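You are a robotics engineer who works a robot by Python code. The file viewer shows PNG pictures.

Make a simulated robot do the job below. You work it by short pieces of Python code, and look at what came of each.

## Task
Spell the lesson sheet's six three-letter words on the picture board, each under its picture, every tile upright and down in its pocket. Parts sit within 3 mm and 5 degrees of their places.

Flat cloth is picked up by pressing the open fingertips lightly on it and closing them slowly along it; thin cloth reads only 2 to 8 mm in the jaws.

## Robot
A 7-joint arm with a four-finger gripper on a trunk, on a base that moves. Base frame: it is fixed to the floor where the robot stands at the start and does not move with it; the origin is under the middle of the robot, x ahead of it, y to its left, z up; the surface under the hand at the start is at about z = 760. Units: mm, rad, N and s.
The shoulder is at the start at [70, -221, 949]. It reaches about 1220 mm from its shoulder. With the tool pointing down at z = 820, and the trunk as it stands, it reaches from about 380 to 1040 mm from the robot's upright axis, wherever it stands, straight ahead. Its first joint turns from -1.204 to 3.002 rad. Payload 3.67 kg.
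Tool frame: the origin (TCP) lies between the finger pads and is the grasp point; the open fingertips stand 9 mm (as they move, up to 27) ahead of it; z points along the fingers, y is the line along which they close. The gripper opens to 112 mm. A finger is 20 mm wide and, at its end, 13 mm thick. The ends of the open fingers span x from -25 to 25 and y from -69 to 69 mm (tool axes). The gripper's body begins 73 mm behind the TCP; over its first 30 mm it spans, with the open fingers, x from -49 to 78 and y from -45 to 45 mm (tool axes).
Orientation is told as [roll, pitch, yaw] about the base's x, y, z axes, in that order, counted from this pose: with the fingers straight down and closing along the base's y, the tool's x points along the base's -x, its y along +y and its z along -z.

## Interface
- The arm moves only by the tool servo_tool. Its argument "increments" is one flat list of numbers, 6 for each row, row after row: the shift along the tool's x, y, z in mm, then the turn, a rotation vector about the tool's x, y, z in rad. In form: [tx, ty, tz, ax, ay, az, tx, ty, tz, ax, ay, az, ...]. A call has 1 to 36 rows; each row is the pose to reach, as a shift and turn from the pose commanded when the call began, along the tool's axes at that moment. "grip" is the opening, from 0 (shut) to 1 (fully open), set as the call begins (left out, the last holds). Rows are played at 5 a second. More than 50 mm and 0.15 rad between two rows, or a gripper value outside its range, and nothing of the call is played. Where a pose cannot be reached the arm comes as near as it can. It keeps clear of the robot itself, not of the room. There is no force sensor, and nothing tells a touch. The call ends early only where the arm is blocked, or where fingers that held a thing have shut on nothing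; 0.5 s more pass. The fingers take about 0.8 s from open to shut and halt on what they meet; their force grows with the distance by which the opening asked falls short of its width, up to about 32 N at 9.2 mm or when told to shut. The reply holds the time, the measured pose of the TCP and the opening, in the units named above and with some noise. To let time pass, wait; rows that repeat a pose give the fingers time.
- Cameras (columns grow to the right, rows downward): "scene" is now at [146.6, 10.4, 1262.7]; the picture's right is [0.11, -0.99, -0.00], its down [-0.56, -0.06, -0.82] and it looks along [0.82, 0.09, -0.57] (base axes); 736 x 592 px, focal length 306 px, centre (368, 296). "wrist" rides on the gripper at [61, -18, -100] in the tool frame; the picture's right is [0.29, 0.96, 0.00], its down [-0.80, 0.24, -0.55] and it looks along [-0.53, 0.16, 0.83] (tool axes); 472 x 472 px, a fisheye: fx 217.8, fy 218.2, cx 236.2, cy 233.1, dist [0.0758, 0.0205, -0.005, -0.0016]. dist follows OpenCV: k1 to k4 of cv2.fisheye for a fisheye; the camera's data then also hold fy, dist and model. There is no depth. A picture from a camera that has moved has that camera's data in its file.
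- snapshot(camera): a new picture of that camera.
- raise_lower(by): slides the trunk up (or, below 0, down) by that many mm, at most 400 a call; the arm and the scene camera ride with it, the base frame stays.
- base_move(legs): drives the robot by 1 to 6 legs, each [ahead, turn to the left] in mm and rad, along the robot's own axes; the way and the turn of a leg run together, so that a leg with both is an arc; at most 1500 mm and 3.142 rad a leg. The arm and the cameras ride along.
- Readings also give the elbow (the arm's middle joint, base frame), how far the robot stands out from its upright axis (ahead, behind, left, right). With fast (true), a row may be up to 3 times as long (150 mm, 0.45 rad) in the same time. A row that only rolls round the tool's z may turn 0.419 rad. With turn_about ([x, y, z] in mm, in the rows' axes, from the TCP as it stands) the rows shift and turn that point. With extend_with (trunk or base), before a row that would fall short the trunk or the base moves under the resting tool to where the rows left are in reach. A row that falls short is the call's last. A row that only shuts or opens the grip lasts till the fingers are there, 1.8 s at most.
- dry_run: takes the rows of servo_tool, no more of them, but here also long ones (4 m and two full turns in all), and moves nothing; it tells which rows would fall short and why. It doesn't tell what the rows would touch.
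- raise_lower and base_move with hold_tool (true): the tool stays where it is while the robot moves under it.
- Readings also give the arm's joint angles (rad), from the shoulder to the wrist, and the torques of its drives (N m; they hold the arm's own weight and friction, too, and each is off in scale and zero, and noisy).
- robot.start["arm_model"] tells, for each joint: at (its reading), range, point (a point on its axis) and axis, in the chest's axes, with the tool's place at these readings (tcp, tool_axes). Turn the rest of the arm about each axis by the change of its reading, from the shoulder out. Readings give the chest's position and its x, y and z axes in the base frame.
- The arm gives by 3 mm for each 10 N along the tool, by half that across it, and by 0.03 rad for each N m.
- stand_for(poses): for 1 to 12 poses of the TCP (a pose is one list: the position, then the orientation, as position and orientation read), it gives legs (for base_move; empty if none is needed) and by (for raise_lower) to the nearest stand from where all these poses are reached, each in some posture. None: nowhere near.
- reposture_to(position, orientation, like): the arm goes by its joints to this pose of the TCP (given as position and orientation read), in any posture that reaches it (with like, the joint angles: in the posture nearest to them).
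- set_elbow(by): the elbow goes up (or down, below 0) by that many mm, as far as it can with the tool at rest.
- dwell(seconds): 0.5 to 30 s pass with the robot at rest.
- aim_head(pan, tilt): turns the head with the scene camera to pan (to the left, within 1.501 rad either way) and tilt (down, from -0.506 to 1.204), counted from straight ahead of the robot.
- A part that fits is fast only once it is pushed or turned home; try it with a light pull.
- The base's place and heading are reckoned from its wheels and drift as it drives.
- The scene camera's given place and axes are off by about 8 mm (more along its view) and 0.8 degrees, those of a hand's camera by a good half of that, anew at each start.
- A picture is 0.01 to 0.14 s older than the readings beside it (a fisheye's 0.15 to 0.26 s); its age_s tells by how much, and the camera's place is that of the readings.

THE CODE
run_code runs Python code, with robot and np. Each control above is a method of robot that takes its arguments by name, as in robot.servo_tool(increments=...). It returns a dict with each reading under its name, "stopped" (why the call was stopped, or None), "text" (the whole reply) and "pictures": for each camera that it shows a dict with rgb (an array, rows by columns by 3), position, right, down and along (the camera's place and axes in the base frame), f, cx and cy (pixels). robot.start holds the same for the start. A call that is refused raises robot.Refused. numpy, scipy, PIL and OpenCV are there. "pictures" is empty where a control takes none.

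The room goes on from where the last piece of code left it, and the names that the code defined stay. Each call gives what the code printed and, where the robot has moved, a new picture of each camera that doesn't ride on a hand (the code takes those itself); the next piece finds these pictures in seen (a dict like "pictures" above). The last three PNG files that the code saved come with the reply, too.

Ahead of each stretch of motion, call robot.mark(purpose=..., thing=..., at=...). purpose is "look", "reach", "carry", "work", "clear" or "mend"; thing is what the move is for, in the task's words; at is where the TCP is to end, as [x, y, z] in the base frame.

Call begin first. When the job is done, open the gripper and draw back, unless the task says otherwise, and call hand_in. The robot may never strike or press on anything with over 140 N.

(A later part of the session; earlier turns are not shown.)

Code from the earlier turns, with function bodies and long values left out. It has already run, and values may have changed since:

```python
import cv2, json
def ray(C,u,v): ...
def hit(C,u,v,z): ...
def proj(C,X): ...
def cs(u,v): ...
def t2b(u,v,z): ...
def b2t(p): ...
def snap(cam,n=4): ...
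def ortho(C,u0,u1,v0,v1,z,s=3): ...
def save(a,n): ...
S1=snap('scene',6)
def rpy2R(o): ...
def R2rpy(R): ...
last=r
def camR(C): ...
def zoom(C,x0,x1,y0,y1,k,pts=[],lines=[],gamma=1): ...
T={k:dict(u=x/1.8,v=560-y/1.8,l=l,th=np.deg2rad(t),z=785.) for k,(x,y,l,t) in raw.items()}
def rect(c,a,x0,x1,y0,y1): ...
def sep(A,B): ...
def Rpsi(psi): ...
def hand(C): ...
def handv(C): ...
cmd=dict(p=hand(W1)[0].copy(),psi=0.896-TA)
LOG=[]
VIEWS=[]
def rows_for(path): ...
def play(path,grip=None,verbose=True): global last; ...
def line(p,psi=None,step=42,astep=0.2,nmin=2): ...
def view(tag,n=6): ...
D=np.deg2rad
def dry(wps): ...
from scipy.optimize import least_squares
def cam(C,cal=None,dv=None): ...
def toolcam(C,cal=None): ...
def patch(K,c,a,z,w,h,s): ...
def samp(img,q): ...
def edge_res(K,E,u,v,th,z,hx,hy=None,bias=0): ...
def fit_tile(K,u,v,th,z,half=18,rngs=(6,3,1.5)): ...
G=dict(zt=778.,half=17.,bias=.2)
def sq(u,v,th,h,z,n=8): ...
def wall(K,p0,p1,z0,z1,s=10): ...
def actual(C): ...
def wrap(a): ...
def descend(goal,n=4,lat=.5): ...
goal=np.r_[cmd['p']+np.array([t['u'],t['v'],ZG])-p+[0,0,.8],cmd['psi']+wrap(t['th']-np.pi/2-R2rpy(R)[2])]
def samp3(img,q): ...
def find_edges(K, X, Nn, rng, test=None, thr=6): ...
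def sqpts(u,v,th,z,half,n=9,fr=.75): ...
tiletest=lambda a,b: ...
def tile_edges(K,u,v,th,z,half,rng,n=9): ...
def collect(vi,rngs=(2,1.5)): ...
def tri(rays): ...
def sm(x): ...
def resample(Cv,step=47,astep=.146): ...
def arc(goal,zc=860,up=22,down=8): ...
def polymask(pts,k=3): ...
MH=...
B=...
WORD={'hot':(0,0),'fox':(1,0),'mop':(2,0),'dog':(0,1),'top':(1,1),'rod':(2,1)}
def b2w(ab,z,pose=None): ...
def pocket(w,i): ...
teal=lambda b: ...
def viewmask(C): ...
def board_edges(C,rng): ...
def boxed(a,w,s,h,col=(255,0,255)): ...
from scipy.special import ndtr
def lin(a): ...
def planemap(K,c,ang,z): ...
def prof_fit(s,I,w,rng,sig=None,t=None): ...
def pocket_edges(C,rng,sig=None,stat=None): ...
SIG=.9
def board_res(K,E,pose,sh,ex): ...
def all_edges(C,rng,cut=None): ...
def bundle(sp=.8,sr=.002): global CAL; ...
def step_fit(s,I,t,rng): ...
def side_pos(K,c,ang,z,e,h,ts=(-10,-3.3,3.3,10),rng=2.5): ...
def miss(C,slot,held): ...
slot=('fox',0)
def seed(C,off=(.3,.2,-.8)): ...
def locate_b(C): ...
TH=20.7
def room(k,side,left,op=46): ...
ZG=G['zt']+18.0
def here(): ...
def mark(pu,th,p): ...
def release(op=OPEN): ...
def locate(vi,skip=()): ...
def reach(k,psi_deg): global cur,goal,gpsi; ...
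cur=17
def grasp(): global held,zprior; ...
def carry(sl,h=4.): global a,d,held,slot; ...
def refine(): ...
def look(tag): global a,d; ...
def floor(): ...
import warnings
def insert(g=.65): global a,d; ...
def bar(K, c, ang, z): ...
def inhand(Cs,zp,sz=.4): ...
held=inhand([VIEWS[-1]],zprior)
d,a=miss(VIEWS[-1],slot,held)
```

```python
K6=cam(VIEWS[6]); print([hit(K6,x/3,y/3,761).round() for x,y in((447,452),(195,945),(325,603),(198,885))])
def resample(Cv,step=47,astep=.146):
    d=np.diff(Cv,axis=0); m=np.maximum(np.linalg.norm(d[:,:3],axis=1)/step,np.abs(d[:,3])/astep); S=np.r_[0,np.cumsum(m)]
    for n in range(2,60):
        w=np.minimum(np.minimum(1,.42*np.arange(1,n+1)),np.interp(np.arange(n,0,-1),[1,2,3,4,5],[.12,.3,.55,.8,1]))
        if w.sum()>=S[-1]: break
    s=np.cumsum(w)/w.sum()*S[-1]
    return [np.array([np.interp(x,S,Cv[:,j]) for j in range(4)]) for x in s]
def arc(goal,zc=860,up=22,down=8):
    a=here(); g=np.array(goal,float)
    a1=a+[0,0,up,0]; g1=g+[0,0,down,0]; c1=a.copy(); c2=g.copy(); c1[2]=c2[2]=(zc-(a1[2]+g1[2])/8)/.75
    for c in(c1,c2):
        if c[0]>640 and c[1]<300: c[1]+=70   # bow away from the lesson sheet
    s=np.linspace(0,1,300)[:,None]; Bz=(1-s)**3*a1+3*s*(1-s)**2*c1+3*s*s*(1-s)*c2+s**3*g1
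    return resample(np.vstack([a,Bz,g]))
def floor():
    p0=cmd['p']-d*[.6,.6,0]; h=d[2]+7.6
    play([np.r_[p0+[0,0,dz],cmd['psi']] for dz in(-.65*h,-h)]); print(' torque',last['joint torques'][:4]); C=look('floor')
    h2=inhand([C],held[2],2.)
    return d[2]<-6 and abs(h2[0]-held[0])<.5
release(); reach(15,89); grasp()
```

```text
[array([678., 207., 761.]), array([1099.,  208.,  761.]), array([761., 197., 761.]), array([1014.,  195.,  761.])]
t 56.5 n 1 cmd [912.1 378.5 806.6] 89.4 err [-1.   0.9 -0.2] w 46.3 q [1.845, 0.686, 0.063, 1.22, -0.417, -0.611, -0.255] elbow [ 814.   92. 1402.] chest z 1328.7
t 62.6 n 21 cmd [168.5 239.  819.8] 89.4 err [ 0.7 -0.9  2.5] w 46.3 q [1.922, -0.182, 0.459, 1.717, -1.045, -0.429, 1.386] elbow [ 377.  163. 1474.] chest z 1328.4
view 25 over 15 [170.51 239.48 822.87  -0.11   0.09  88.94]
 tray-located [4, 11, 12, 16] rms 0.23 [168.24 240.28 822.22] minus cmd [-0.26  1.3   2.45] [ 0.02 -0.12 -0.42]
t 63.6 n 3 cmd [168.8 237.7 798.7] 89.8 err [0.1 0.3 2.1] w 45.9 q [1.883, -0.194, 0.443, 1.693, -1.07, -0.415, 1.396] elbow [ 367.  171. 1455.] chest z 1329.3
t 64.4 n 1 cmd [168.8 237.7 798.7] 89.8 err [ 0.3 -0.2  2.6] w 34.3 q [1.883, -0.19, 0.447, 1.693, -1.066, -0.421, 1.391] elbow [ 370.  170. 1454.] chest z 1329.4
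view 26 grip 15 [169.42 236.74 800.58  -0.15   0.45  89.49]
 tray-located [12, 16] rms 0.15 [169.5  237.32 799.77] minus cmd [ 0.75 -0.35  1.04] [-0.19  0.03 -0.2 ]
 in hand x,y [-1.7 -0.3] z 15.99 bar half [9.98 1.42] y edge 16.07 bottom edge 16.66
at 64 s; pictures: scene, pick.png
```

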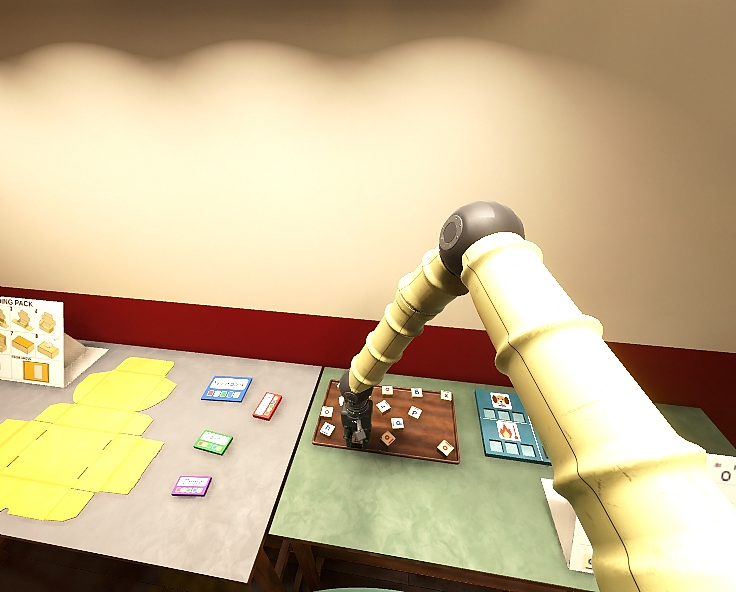

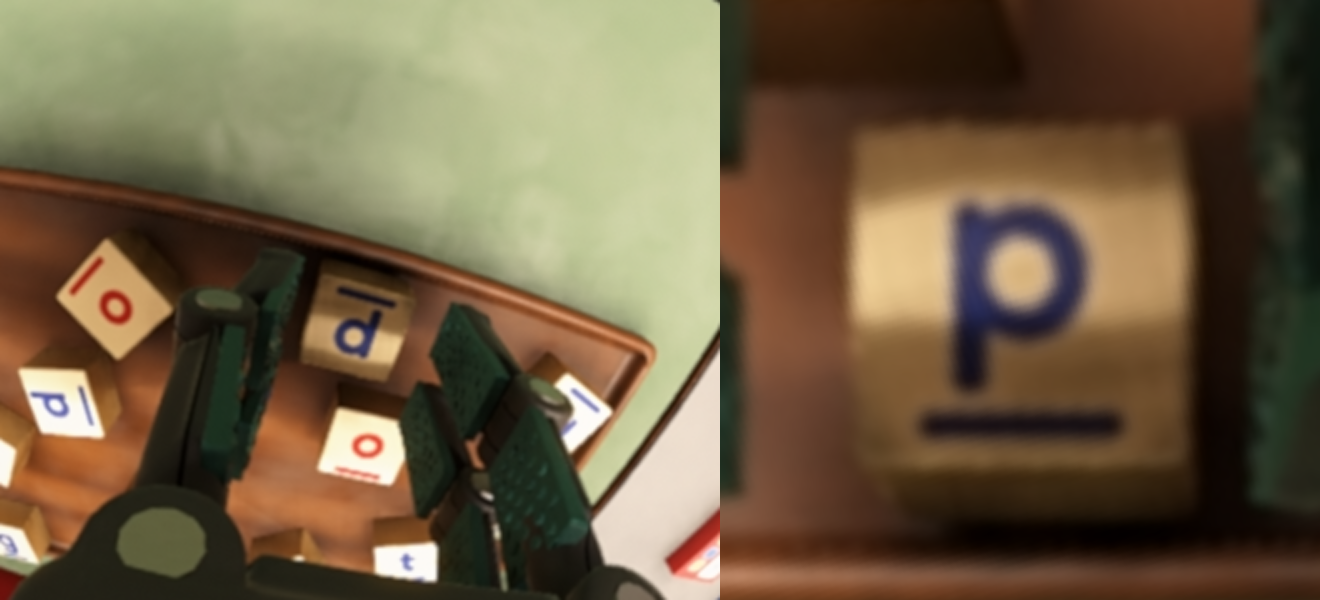

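```python
zprior=16.6
def reach(k,psi_deg):
    global cur,gpsi,goal
    cur=k; t=T[k]; gpsi=t['th']+np.round((D(psi_deg)-t['th'])/(np.pi/2))*np.pi/2; F0=np.array([.6,-.1,.9])
    mark('reach','tile '+t['l'],(t['u'],t['v'],ZG)); tgt=np.array([t['u'],t['v'],ZG])
    play(arc(np.r_[tgt-F0+[0,0,18],gpsi+D(.15)],zc=872,up=20,down=16))
    C=view('over %d'%k); p,R=locate(len(VIEWS)-1); K=cam(C)
    b=bar(K,tgt,t['th'],G['zt']+1); off=np.array([b[0]+13.27,b[1]]); print(' bar seen minus map',off.round(2),b[2:].round(2))
    goal=np.r_[tgt-.5*F0-.5*(p-cmd['p']),cmd['psi']]
    save(np.hstack([zoom(C,60,420,30,330,2),patch(K,tgt,t['th']-np.pi/2,G['zt'],30,30,10)]),'pick.png')
    assert np.abs(off).max()<1.5 and abs(b[2]-10.2)<.7,'tile not as mapped'
FF=np.array([-1.1,-.6,1.3]); carry(('mop',2))
```

```text
t 69.3 n 22 cmd [954.5 268.9 816.9] 89.5 err [0.5 0.9 0.2] w 34.3 q [1.993, 1.042, 0.218, 1.459, -1.075, -0.667, 0.065] elbow [ 936.  -44. 1405.] chest z 1330.1
view 27 rim 15 [956.   269.55 817.44   0.04   0.07  89.55]
 board-located n [ 9 10 65 20] rms 0.12 minus cmd [ 1.45 -0.64 -0.33] [-0.07 -0.04 -0.09] dv [-0.07 -1.3  -0.87]
 in hand x,y [-2.01 -0.2 ] z 16.6 bar half [9.98 1.29] y edge 16.39 bottom edge 16.79
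 tile bottom minus pocket rim [2.55 0.3  1.76] turn deg 0.01
at 69 s; pictures: scene, place.png
```

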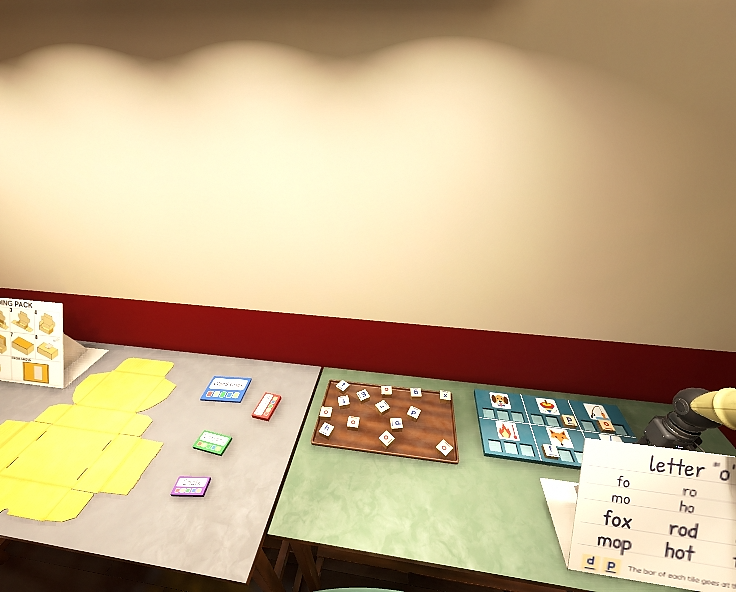

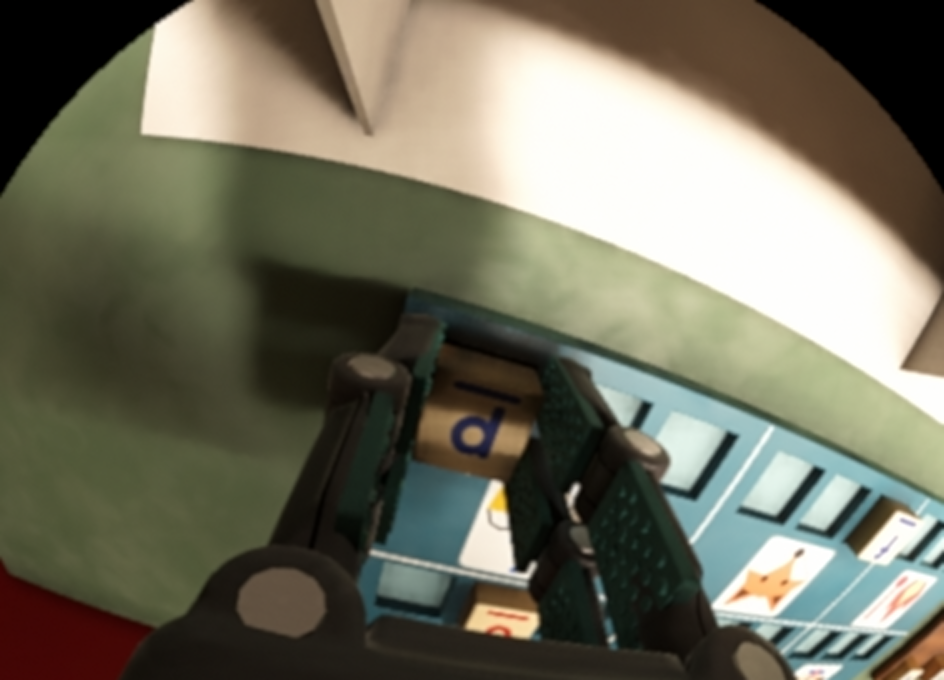

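```python
def overlay(C,x0,x1,y0,y1,k,gamma=.7):
    K=cam(C); ls=[]
    for w in WORD:
        for i in range(3): p=pocket(w,i); ls.append(proj(K,sq(p[0],p[1],B['pose'][2],B['sh'][3],p[2])))
        c,r_=WORD[w]; sh=B['sh']; p=b2w([sh[0]+sh[1]*c+sh[6],sh[2]*r_+sh[4]],B['ex'][3]); ls.append(proj(K,sq(p[0],p[1],B['pose'][2],sh[5],p[2])))
    return zoom(C,x0,x1,y0,y1,k,lines=ls,gamma=gamma)
save(overlay(VIEWS[-1],170,450,130,330,6),'w.png')
for l in LOG[-6:]: print(l['clock'],l['chest position'],l['chest axes'][0],l['robot x, y, heading'])
print(last['joint torques'])
```

```text
55.7 [341.1, -259.8, 1328.9] [0.625, 0.7806, 0.0001] [339.2, -257.7, 0.894]
56.5 [341.2, -259.6, 1328.7] [0.6249, 0.7807, -0.0001] [339.2, -257.7, 0.894]
62.6 [340.7, -259.1, 1328.4] [0.625, 0.7807, -0.0002] [339.2, -257.7, 0.894]
63.6 [340.9, -259.3, 1329.3] [0.625, 0.7806, -0.0002] [339.2, -257.7, 0.894]
64.4 [341.3, -259.3, 1329.4] [0.625, 0.7806, 0.0] [339.2, -257.7, 0.894]
69.3 [343.5, -262.6, 1330.1] [0.6252, 0.7805, -0.0002] [339.2, -257.7, 0.894]
[32.32, -15.67, 12.62, -8.61, -0.61, 0.35, -0.19]
at 69 s; pictures: w.png
```

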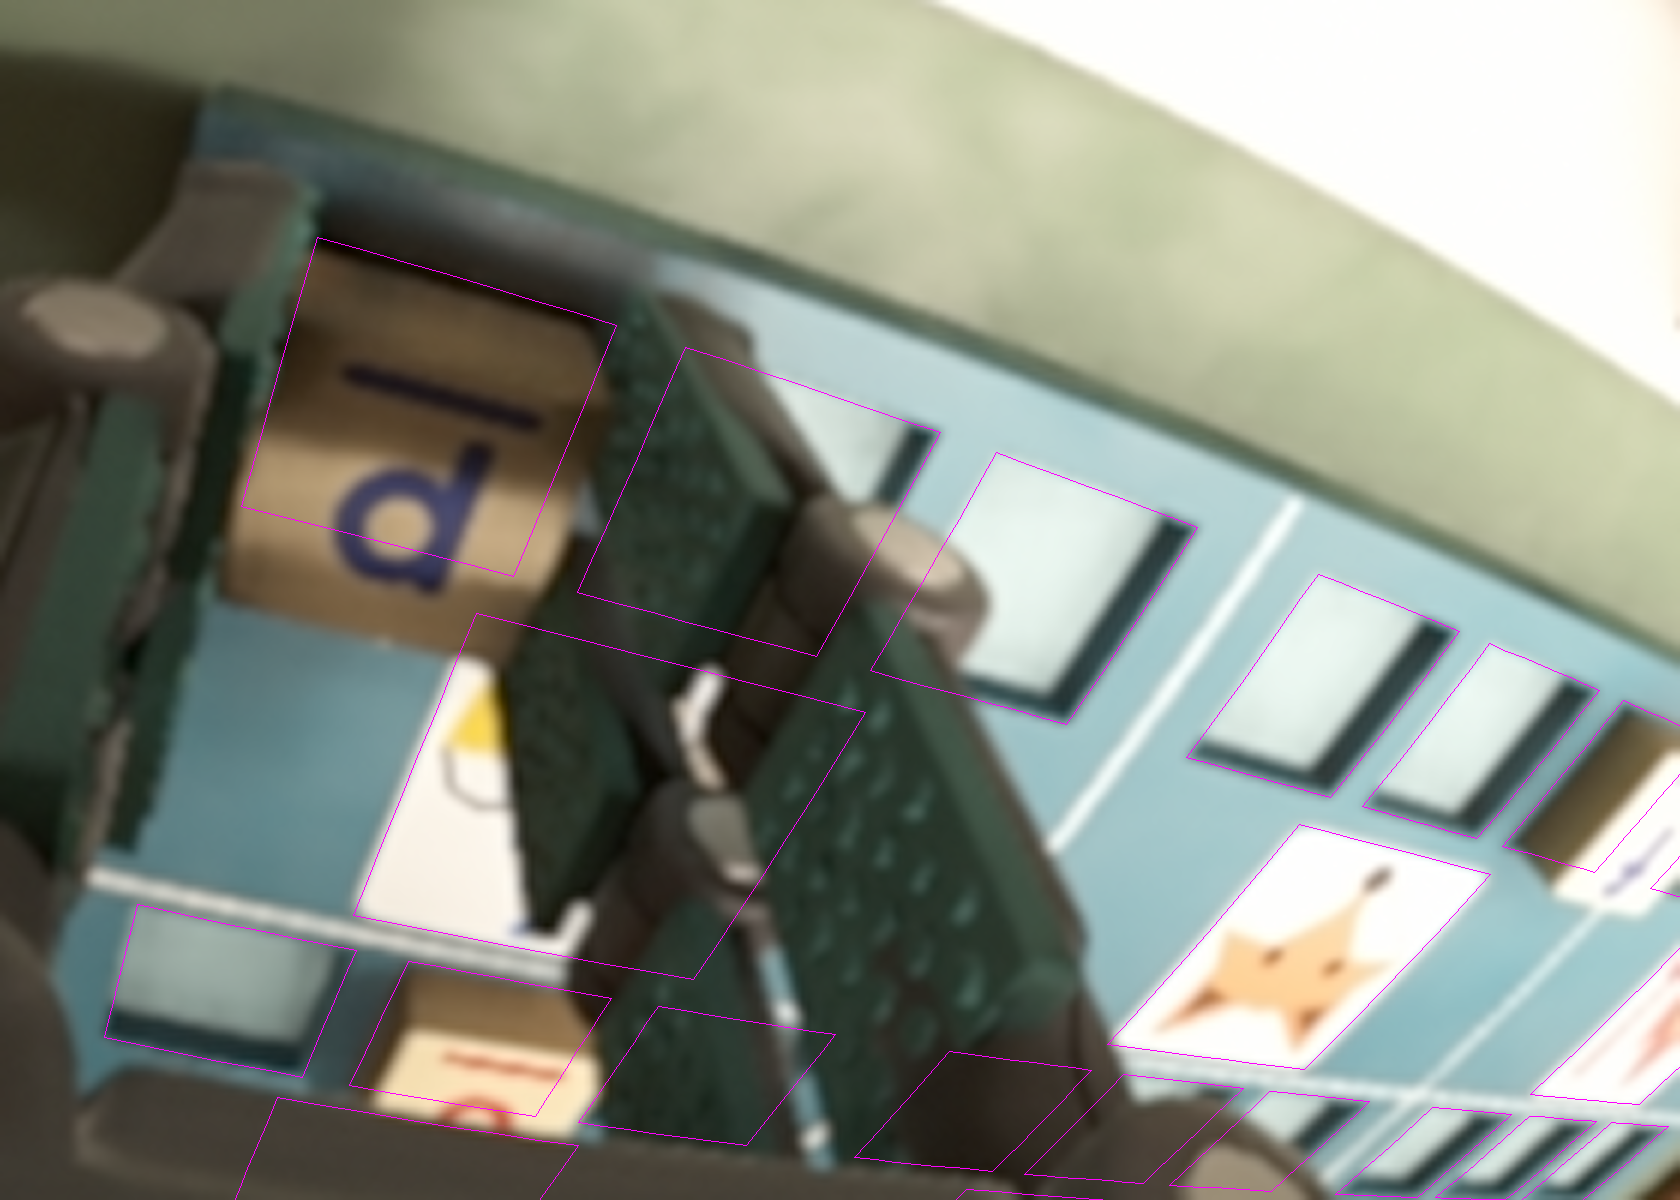

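```python
K=cam(VIEWS[-1]); print('plate corner',hit(K,70.7,66.3,761).round(1),'strut',hit(K,185,66.5,761).round(1))
S2=snap('scene',4)
for nm,(x0,x1,y0,y1) in dict(sheet=(590,720,450,570),yellow=(20,200,350,520),cards=(170,290,370,500),pack=(0,100,295,385)).items():
    f=lambda S:np.float64(S['rgb'][y0:y1,x0:x1].mean(2)); print(nm,np.round(cv2.phaseCorrelate(f(S1),f(S2),cv2.createHanningWindow((x1-x0,y1-y0),cv2.CV_64F))[0],2))
print(S1['position'],S2['position'],S1['along'],S2['along'])
for nm,X in dict(sheet=(800,100,900),yellow=(-500,300,760),cards=(-220,350,760)).items(): print(nm,'predicted',(proj(S2,t2b(*X))-proj(S1,t2b(*X))).round(2))
MH[polymask([(622,700),(742,725),(762,855),(788,885),(798,940),(566,912),(555,860),(590,822)])>0]=0
C=look('rim')
```

```text
plate corner [1096.1  205.7  761. ] strut [1012.1  195.4  761. ]
sheet [-1.43 -0.65]
yellow [-0.72  0.99]
cards [-0.94  1.17]
pack [-0.9   1.37]
[ 424.6 -139.1 1642.4] [ 428.4 -141.8 1643.7] [ 0.4408  0.6969 -0.5657] [ 0.4403  0.6973 -0.5656]
sheet predicted [-1.59 -0.45]
yellow predicted [-0.61  0.78]
cards predicted [-0.74  0.56]
view 28 rim 15 [956.   269.55 817.44   0.04   0.07  89.55]
 board-located n [ 9 10 73 20] rms 0.12 minus cmd [ 1.26 -0.56 -0.56] [-0.05 -0.06 -0.08] dv [-0.26 -1.22 -1.1 ]
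 tile bottom minus pocket rim [2.35 0.4  1.53] turn deg 0.02
at 69 s; pictures: place.png
```

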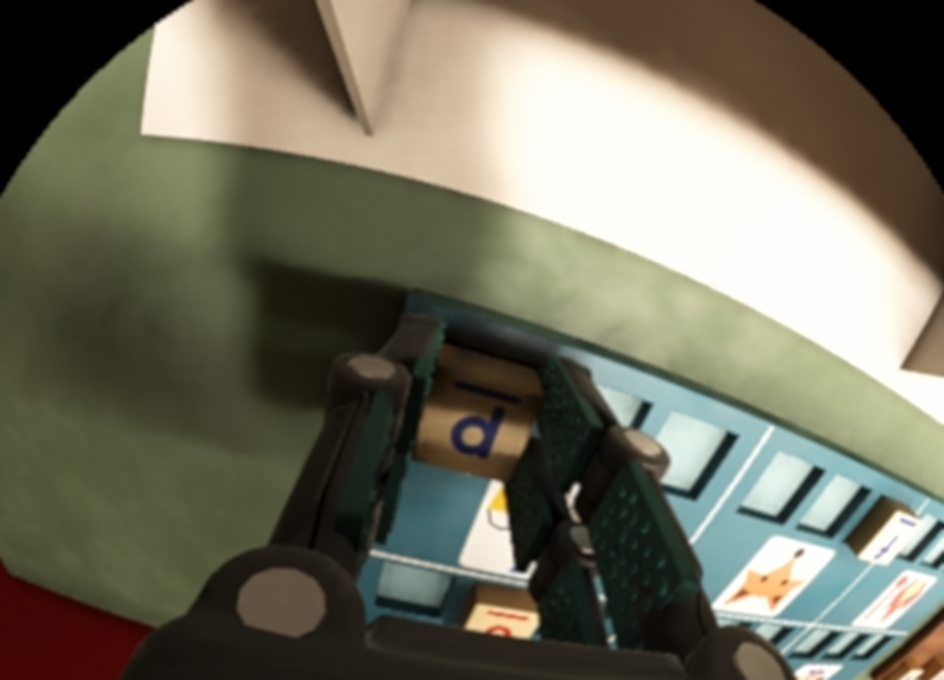

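```python
def insert(g=.65):
    global d,a
    if np.abs(d[:2]).max()>1.5:
        play([np.r_[cmd['p']-d*[.8,.8,1]+[0,0,min(d[2],2.2)],cmd['psi']-.5*a]]); look('near')
    p0=cmd['p']-d*[g,g,0]; h=d[2]; ps=cmd['psi']-.5*a
    play([np.r_[p0+[0,0,dz],ps] for dz in(-.4*h,-h,-h-2.4)]); print(' torque',last['joint torques'][:4]); look('mouth')
    if d[2]>-1.5: print('NOT IN'); return False
    return floor()
print(insert())
```

```text
t 70.6 n 1 cmd [952.6 268.6 816.9] 89.5 err [-1.2  1.7  2.8] w 34.3 q [1.991, 1.04, 0.218, 1.461, -1.072, -0.665, 0.065] elbow [ 936.  -41. 1409.] chest z 1330.2
view 29 near 15 [951.31 270.29 817.68  -0.01   0.01  89.56]
 board-located n [ 9 10 72 19] rms 0.12 minus cmd [-1.13 -0.8   0.55] [-0.05 -0.15 -0.11] dv [ 0.17 -2.51 -0.24]
 tile bottom minus pocket rim [-1.91 -0.1   2.64] turn deg -0.01
t 71.6 n 3 cmd [953.8 268.6 811.9] 89.5 err [0.2 0.2 0.4] w 34.3 q [1.979, 1.04, 0.222, 1.454, -1.068, -0.658, 0.058] elbow [ 936.  -40. 1404.] chest z 1329.9
 torque [32.77, -15.49, 12.83, -8.65]
view 30 mouth 15 [955.13 268.96 812.39   0.09   0.03  89.57]
 board-located n [ 8  8 71 19] rms 0.12 minus cmd [-0.78 -1.13  1.32] [-0.05 -0.13 -0.09] dv [-2.07 -1.45  0.78]
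 tile bottom minus pocket rim [-0.32 -0.38 -1.63] turn deg 0.01
t 72.3 n 2 cmd [954.  268.9 805.9] 89.5 err [-1.2 -0.3  2.7] w 34.3 q [1.963, 1.037, 0.227, 1.447, -1.061, -0.651, 0.054] elbow [ 935.  -41. 1405.] chest z 1329.3
 torque [29.65, -15.21, 11.5, -7.99]
view 31 floor 15 [954.8  267.26 807.91   0.02   0.1   89.55]
 board-located n [ 8  9 70 19] rms 0.13 minus cmd [-0.89 -1.8   1.8 ] [-0.02 -0.15 -0.08] dv [-1.65 -0.19 -0.21]
 tile bottom minus pocket rim [-0.26 -0.81 -7.12] turn deg 0.02
 in hand x,y [-2.01 -0.23] z 16.6 bar half [9.97 1.3 ] y edge 16.45 bottom edge nan
True
at 72 s; pictures: scene, place.png
```

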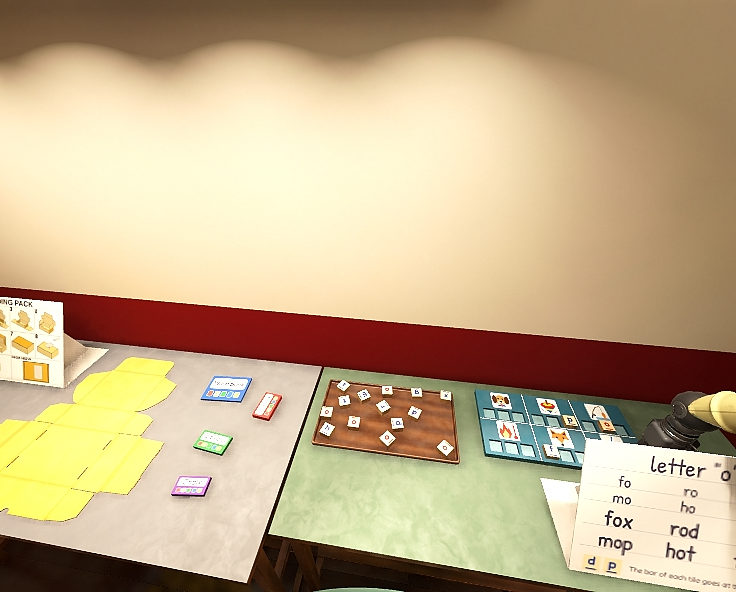

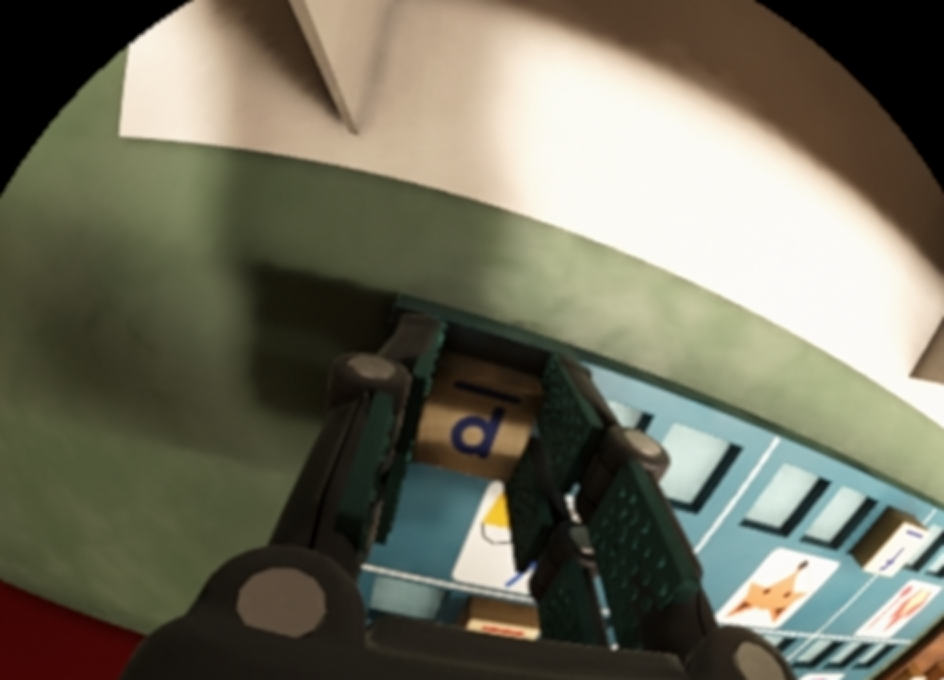

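```python
def resample(Cv,step=47,astep=.146):
    d=np.diff(Cv,axis=0); m=np.maximum(np.linalg.norm(d[:,:3],axis=1)/step,np.abs(d[:,3])/astep); S=np.r_[0,np.cumsum(m)]
    for n in range(2,60):
        w=np.minimum(np.interp(np.arange(1,n+1),[1,2,3,4,5],[.35,.55,.72,.88,1]),np.interp(np.arange(n,0,-1),[1,2,3,4,5,6,7,8],[.12,.25,.38,.52,.66,.8,.92,1]))
        if w.sum()>=S[-1]: break
    s=np.cumsum(w)/w.sum()*S[-1]
    return [np.array([np.interp(x,S,Cv[:,j]) for j in range(4)]) for x in s]
def carry(sl,h=4.):
    global slot,d,a,held
    slot=sl; t=T[cur]; assert sl[0][sl[1]]==t['l'] and all(x.get('at')!=sl for x in T.values())
    q=np.round((gpsi-t['th'])/(np.pi/2)+1)%4; psi=q*np.pi/2+B['pose'][2]+D(.1)
    p=pocket(*sl)+[0,0,h]-Rpsi(psi)@[held[0],held[1],held[2]+TH]
    F=np.array([np.interp(p[0],[420,720,950],v) for v in([.4,-.7,-.95],[-.2,-.3,-1.],[.7,.7,1.2])])
    mark('carry','tile '+t['l'],p-[0,0,h+7.5])
    play(arc(np.r_[p-F,psi],zc=875,up=24,down=20))
    C=view('rim %d'%cur); locate_b(C); held=inhand([C],zprior); d,a=miss(C,slot,held); save(zoom(C,0,472,0,340,2),'place.png')
    print(' chest',b2t(last['chest position']).round(1))
release(); reach(14,72); grasp(); carry(('hot',0))
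```

```text
t 73.1 n 1 cmd [954.  268.9 805.9] 89.5 err [-0.9 -0.3  0.8] w 46.2 q [1.962, 1.035, 0.227, 1.447, -1.061, -0.649, 0.056] elbow [ 936.  -38. 1401.] chest z 1329.2
t 79.0 n 25 cmd [ 72.9 253.3 818.9] 72.0 err [-0.2 -1.9  0.3] w 46.2 q [1.85, -0.255, 0.557, 1.541, -0.986, -0.564, 1.658] elbow [ 337.  165. 1436.] chest z 1327.2
view 32 over 14 [ 74.   251.99 820.37   0.12   0.25  72.04]
 tray-located [4, 5, 8, 12] rms 0.21 [ 73.49 253.45 819.35] minus cmd [0.6  0.14 0.47] [-0.02  0.05  0.13]
 bar seen minus map [ 0.63 -1.11] [10.1   1.48]
t 80.1 n 3 cmd [ 72.9 253.2 801.1] 72.0 err [ 2.  -0.   0.7] w 46.2 q [1.822, -0.265, 0.538, 1.518, -0.988, -0.552, 1.653] elbow [ 332.  163. 1423.] chest z 1327.2
t 81.0 n 1 cmd [ 72.9 253.2 801.1] 72.0 err [ 0.8 -0.7  0.9] w 34.6 q [1.82, -0.262, 0.543, 1.518, -0.997, -0.555, 1.658] elbow [ 330.  167. 1420.] chest z 1329.3
view 33 grip 14 [ 75.2  253.36 801.     0.08   0.22  72.15]
 tray-located [4, 8] rms 0.18 [ 75.17 253.53 800.69] minus cmd [ 2.28  0.34 -0.39] [-0.05  0.15 -0.02]
 in hand x,y [ 0.92 -0.1 ] z 16.91 bar half [9.95 1.53] y edge 16.36 bottom edge 16.54
t 84.9 n 17 cmd [570.3 275.4 818.4] 89.5 err [ 0.2 -1.6  0.2] w 34.6 q [1.97, 0.466, 0.227, 1.847, -1.316, -0.403, 0.993] elbow [ 715.  134. 1478.] chest z 1329.0
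view 34 rim 14 [571.61 272.68 817.49  -0.12   0.06  89.15]
 board-located n [22 11 51 36] rms 0.09 minus cmd [ 0.08 -2.55 -0.29] [-0.19 -0.01 -0.23] dv [-1.25  0.18  0.64]
 in hand x,y [ 1.07 -0.32] z 16.91 bar half [9.93 1.49] y edge 16.4 bottom edge 16.67
 tile bottom minus pocket rim [ 0.45 -2.45  3.01] turn deg -0.13
 chest [ 284.3 -396.1 1329. ]
at 85 s; pictures: scene, pick.png, place.png
```

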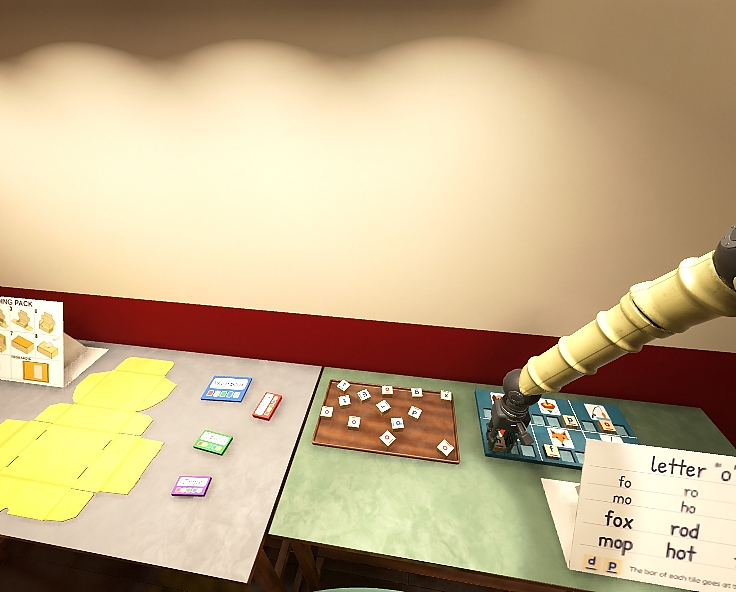

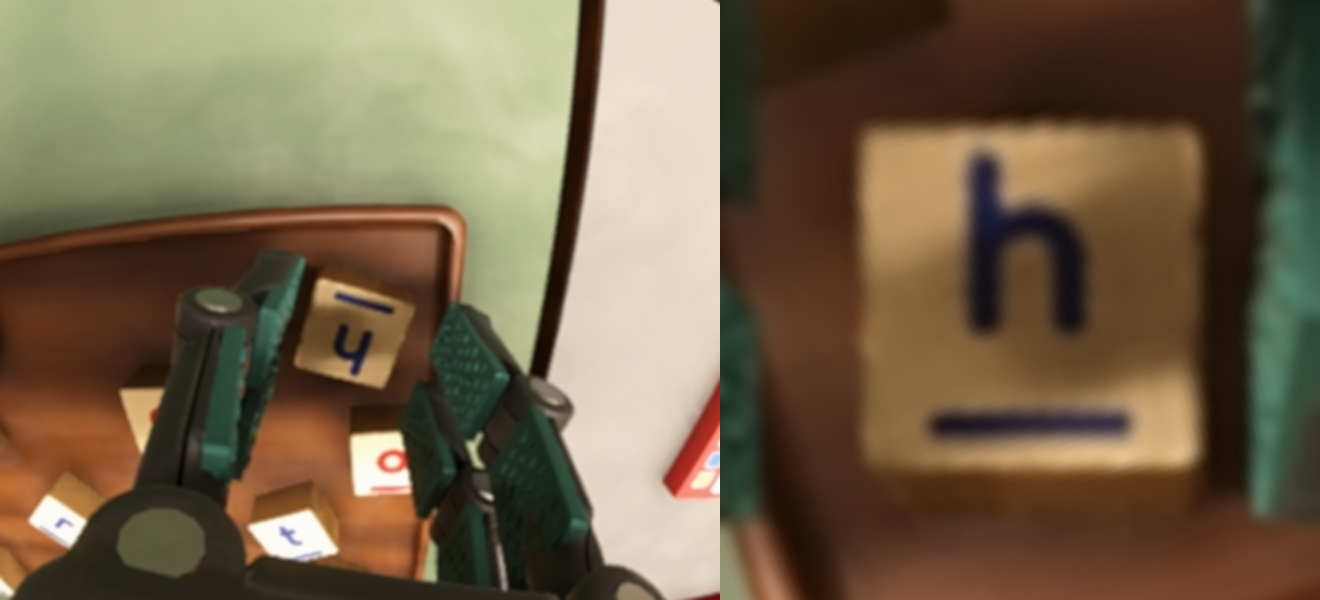

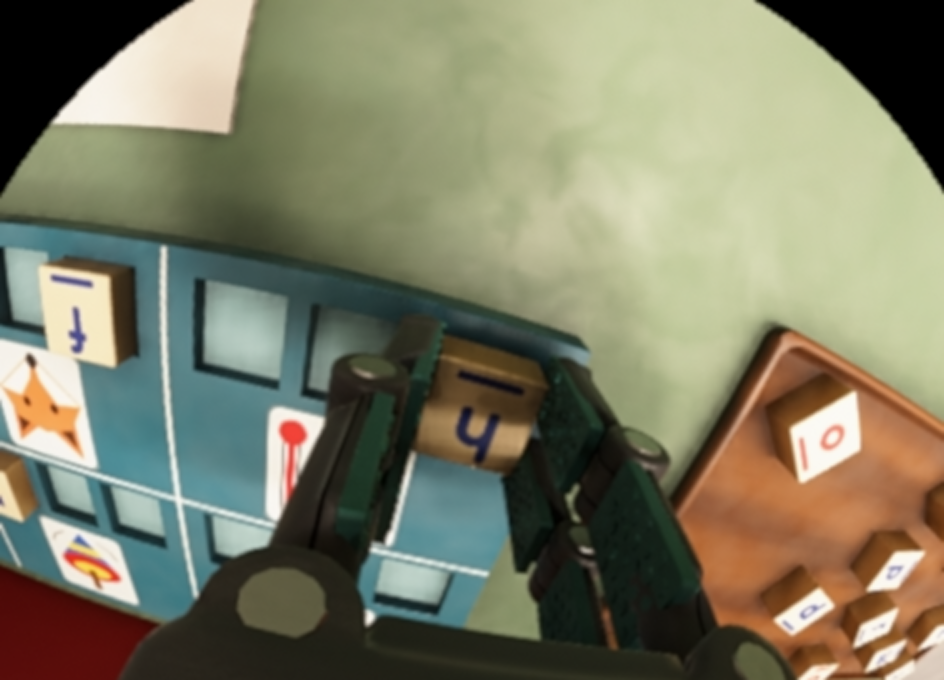

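```python
def bar(K,c,ang,z):
    a,b,sa,sb=planemap(K,c,ang,z); L=lin(K['rgb'])[...,1]; x=np.array([-13.2,0,10,1.3,0])
    for wd in(3.,2.7):
        m=(a-x[0]>-min(wd,2.5))&(a-x[0]<wd)&(np.abs(b-x[1])<13); A0,B_,I=a[m],b[m],L[m]; s1,s2=sa[m].mean()/SIG,sb[m].mean()/SIG
        def f(x):
            A_=A0+B_*np.deg2rad(x[4])
            w=(ndtr((A_-x[0]+x[3])*s1)-ndtr((A_-x[0]-x[3])*s1))*(ndtr((B_-x[1]+x[2])*s2)-ndtr((B_-x[1]-x[2])*s2)); t=B_/13
            M=np.c_[1+0*t,t,t*t,t**3,(A_+12.8)/3]*(1-.93*w)[:,None]; return (M@np.linalg.lstsq(M,I,rcond=None)[0]-I)/I.mean()
        x=least_squares(f,x).x
    return x
for v,ang,z,x in((7,np.pi/2,17.25,.76),(12,np.pi/2,17.25,.76),(15,np.pi,17,-1),(21,np.pi,18.66,-.5),(27,np.pi,16.6,-2),(33,np.pi,16.9,1),(34,np.pi,16.9,1)):
    Kt=toolcam(VIEWS[v]); print(v,bar(Kt,(x,0),ang,z-1).round(2),side_pos(Kt,(x,0),0,z+20,0,16.8,rng=1.5).round(2),side_pos(Kt,(x,0),0,z,1,16.5,rng=1.5).round(2))
```

```text
7 [-13.24   0.02  10.23   1.5   -0.13] [16.89 16.89 16.93 17.01] [16.52 16.6  16.42 16.32]
12 [-13.24   0.03  10.24   1.5   -0.11] [nan nan nan nan] [16.52 16.59 16.4  16.32]
15 [-13.25   0.33  10.11   1.51  -0.05] [16.94 16.89 16.93 16.97] [16.36 16.64 16.56 16.5 ]
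21 [-13.28   0.18  10.15   1.55  -0.93] [16.61 16.58 16.71 16.6 ] [16.62 16.84 16.81 16.57]
27 [-13.26   0.2    9.99   1.29  -0.13] [16.75 16.81 16.74 16.79] [15.98 16.48 16.39   nan]
33 [-13.29  -0.01  10.05   1.55  -1.56] [16.31 16.07 16.59 16.66] [16.33 16.39 16.43 16.11]
34 [-13.34   0.31   9.94   1.49   0.02] [16.77 16.74 16.75 16.6 ] [16.49 16.53 16.32 16.  ]
at 85 s; pictures: none, as the robot has not moved
```

```python
def insert(g=.5):
    global d,a
    if np.abs(d[:2]).max()>1.6:
        play([np.r_[cmd['p']-d*[.55,.6,1]+[0,0,min(d[2],1.8)],cmd['psi']-.5*a]]); look('near'); g=.8
    p0=cmd['p']-d*[g,g,0]; h=d[2]; ps=cmd['psi']-.5*a
    play([np.r_[p0+[0,0,dz],ps] for dz in(-.4*h,-h,-h-2.6)]); print(' torque',last['joint torques'][:4]); look('mouth')
    if d[2]>-1.5: print('NOT IN'); return False
    return floor()
print(insert())
```

```text
t 85.6 n 1 cmd [570.  276.9 817.2] 89.5 err [ 0.4 -2.3 -0.1] w 34.6 q [1.969, 0.466, 0.229, 1.843, -1.312, -0.405, 0.99] elbow [ 713.  137. 1477.] chest z 1329.0
view 35 near 14 [570.98 275.51 816.33  -0.11   0.13  89.2 ]
 board-located n [22 11 51 35] rms 0.1 minus cmd [ 0.08 -2.35 -0.07] [-0.15 -0.04 -0.35] dv [-0.87 -0.98  0.81]
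 tile bottom minus pocket rim [ 0.18 -0.76  2.02] turn deg -0.19
t 86.6 n 3 cmd [569.9 277.5 812.6] 89.6 err [ 0.6 -0.6  0.4] w 34.6 q [1.96, 0.463, 0.229, 1.836, -1.311, -0.401, 0.988] elbow [ 710.  139. 1470.] chest z 1329.0
 torque [43.01, -4.31, 9.55, -5.31]
view 36 mouth 14 [571.35 275.37 813.49  -0.16   0.06  89.25]
 board-located n [19 10 51 34] rms 0.1 minus cmd [ 0.11 -2.07  1.73] [-0.18 -0.06 -0.43] dv [-1.36  0.04  0.83]
 tile bottom minus pocket rim [ 0.08  0.14 -0.8 ] turn deg -0.17
NOT IN
False
at 87 s; pictures: scene, place.png
```

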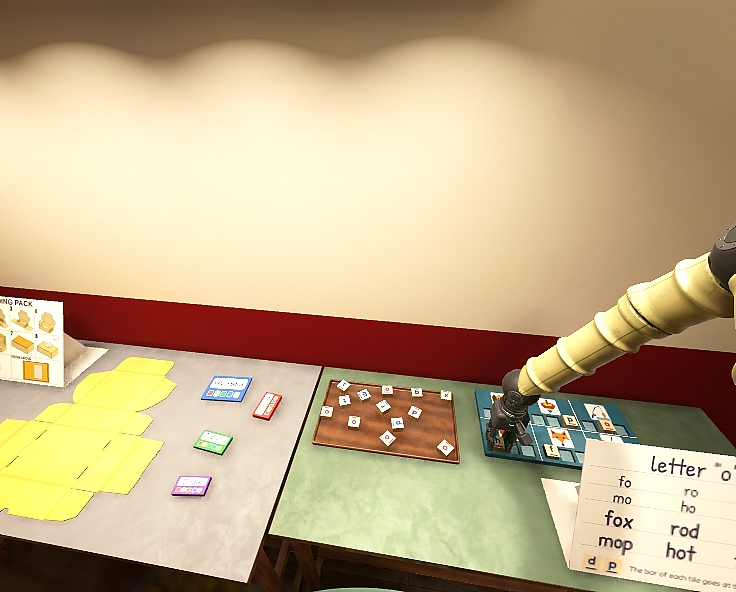

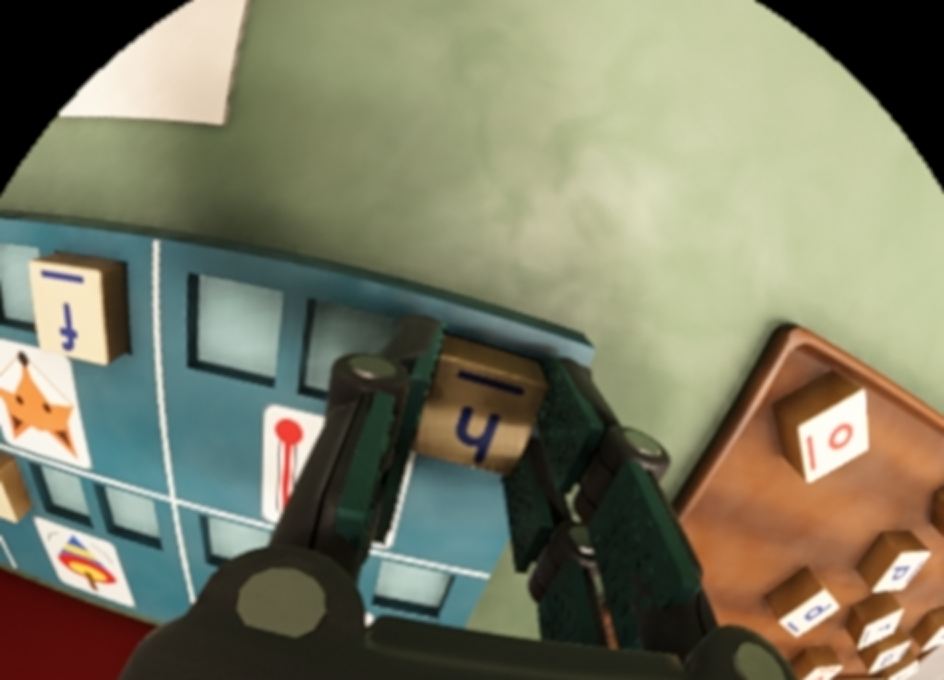

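```python
print([l['joint torques'][:4] for l in LOG[-3:]])
if LOG[-2]['joint torques'][0]-last['joint torques'][0]<2.5: print(floor())
```

```text
[[43.39, -6.23, 9.07, -5.44], [43.25, -5.54, 8.29, -5.95], [43.01, -4.31, 9.55, -5.31]]
t 87.1 n 2 cmd [569.8 277.4 805.8] 89.6 err [-0.3 -1.1  1.7] w 33.8 q [1.948, 0.463, 0.234, 1.827, -1.306, -0.401, 0.979] elbow [ 710.  139. 1468.] chest z 1329.2
 torque [41.16, -5.82, 8.21, -8.23]
view 37 floor 14 [570.69 276.75 808.22   0.     0.17  89.31]
 board-located n [16  9 49 33] rms 0.1 minus cmd [ 0.27 -1.86  3.81] [-0.21  0.06 -0.36] dv [-0.58 -1.2   1.38]
 tile bottom minus pocket rim [ 0.22  0.19 -5.52] turn deg -0.1
 in hand x,y [ 1.1  -0.36] z 16.91 bar half [ 9.94  1.49 -0.08] y edge 16.39 bottom edge 17.71
False
at 87 s; pictures: scene, place.png
```

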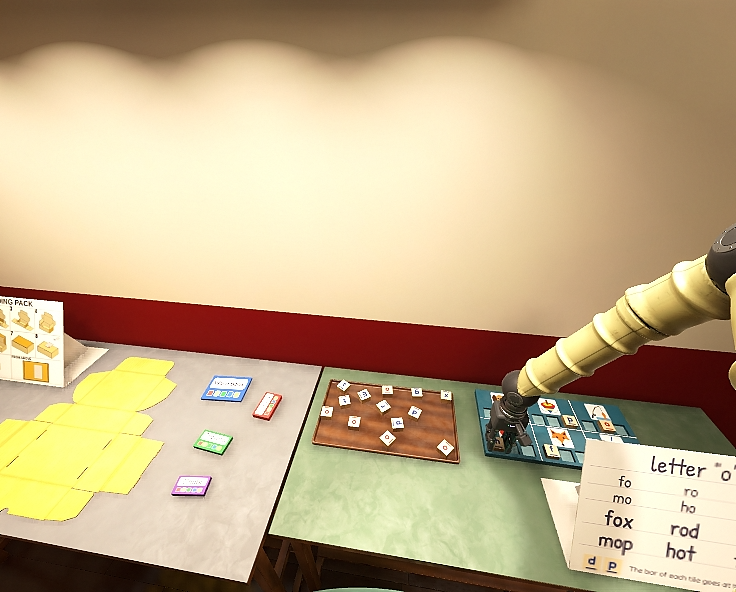

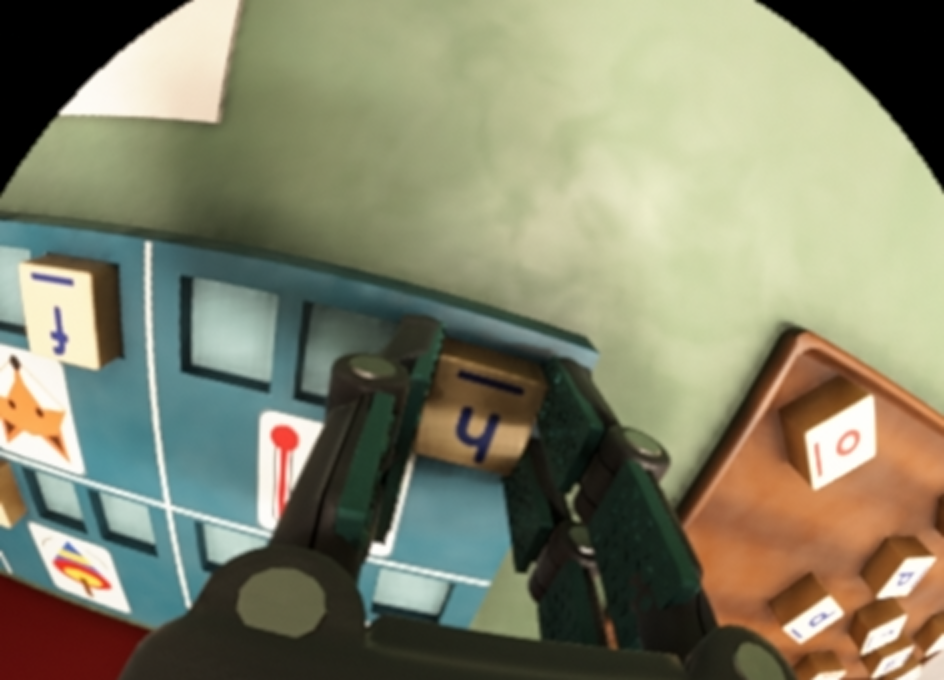

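```python
C=look('floor')
release()
C=look('free'); h2=inhand([C],held[2])
def seat(C,k):
    K=cam(C); p=pocket(*T[k]['at']); b=bar(K,p,B['pose'][2]+np.pi/2,p[2]+14.2); dd=p+[0,-13.3,14.2]-K['position']
    print(' seat',T[k]['at'],'bar off (v,-u)',np.round([b[0]+13.27,b[1]],2),'size',b[2:].round(2),'slope (v,-u)',np.round([dd[1]/-dd[2],dd[0]/dd[2]],2))
seat(C,14); seat(C,17)
```

```text
view 38 floor 14 [570.69 276.75 808.22   0.     0.17  89.31]
 board-located n [16  9 49 33] rms 0.11 minus cmd [ 0.29 -1.85  3.79] [-0.2   0.06 -0.36] dv [-0.56 -1.19  1.37]
 tile bottom minus pocket rim [ 0.23  0.2  -5.53] turn deg -0.1
t 87.7 n 1 cmd [569.8 277.4 805.8] 89.6 err [ 0.4 -0.1  0.9] w 46.4 q [1.944, 0.466, 0.236, 1.822, -1.302, -0.403, 0.974] elbow [ 710.  137. 1467.] chest z 1329.1
view 39 free 14 [571.09 277.54 806.77   0.11   0.25  89.35]
 board-located n [ 9  7 36 23] rms 0.08 minus cmd [ 0.52 -0.61  0.33] [-0.06  0.32 -0.32] dv [-0.73 -0.74 -0.65]
 tile bottom minus pocket rim [ 0.37  1.28 -8.99] turn deg -0.07
 in hand x,y [1.29 0.12] z 16.91 bar half [10.23  1.5   0.04] y edge 16.89 bottom edge 16.96
 seat ('hot', 0) bar off (v,-u) [ 0.63 -0.23] size [10.1   1.48 -0.06] slope (v,-u) [0.38 0.17]
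 seat ('fox', 0) bar off (v,-u) [-0.12  0.31] size [10.08  1.32  0.34] slope (v,-u) [ 0.37 -1.11]
at 88 s; pictures: scene, place.png
```

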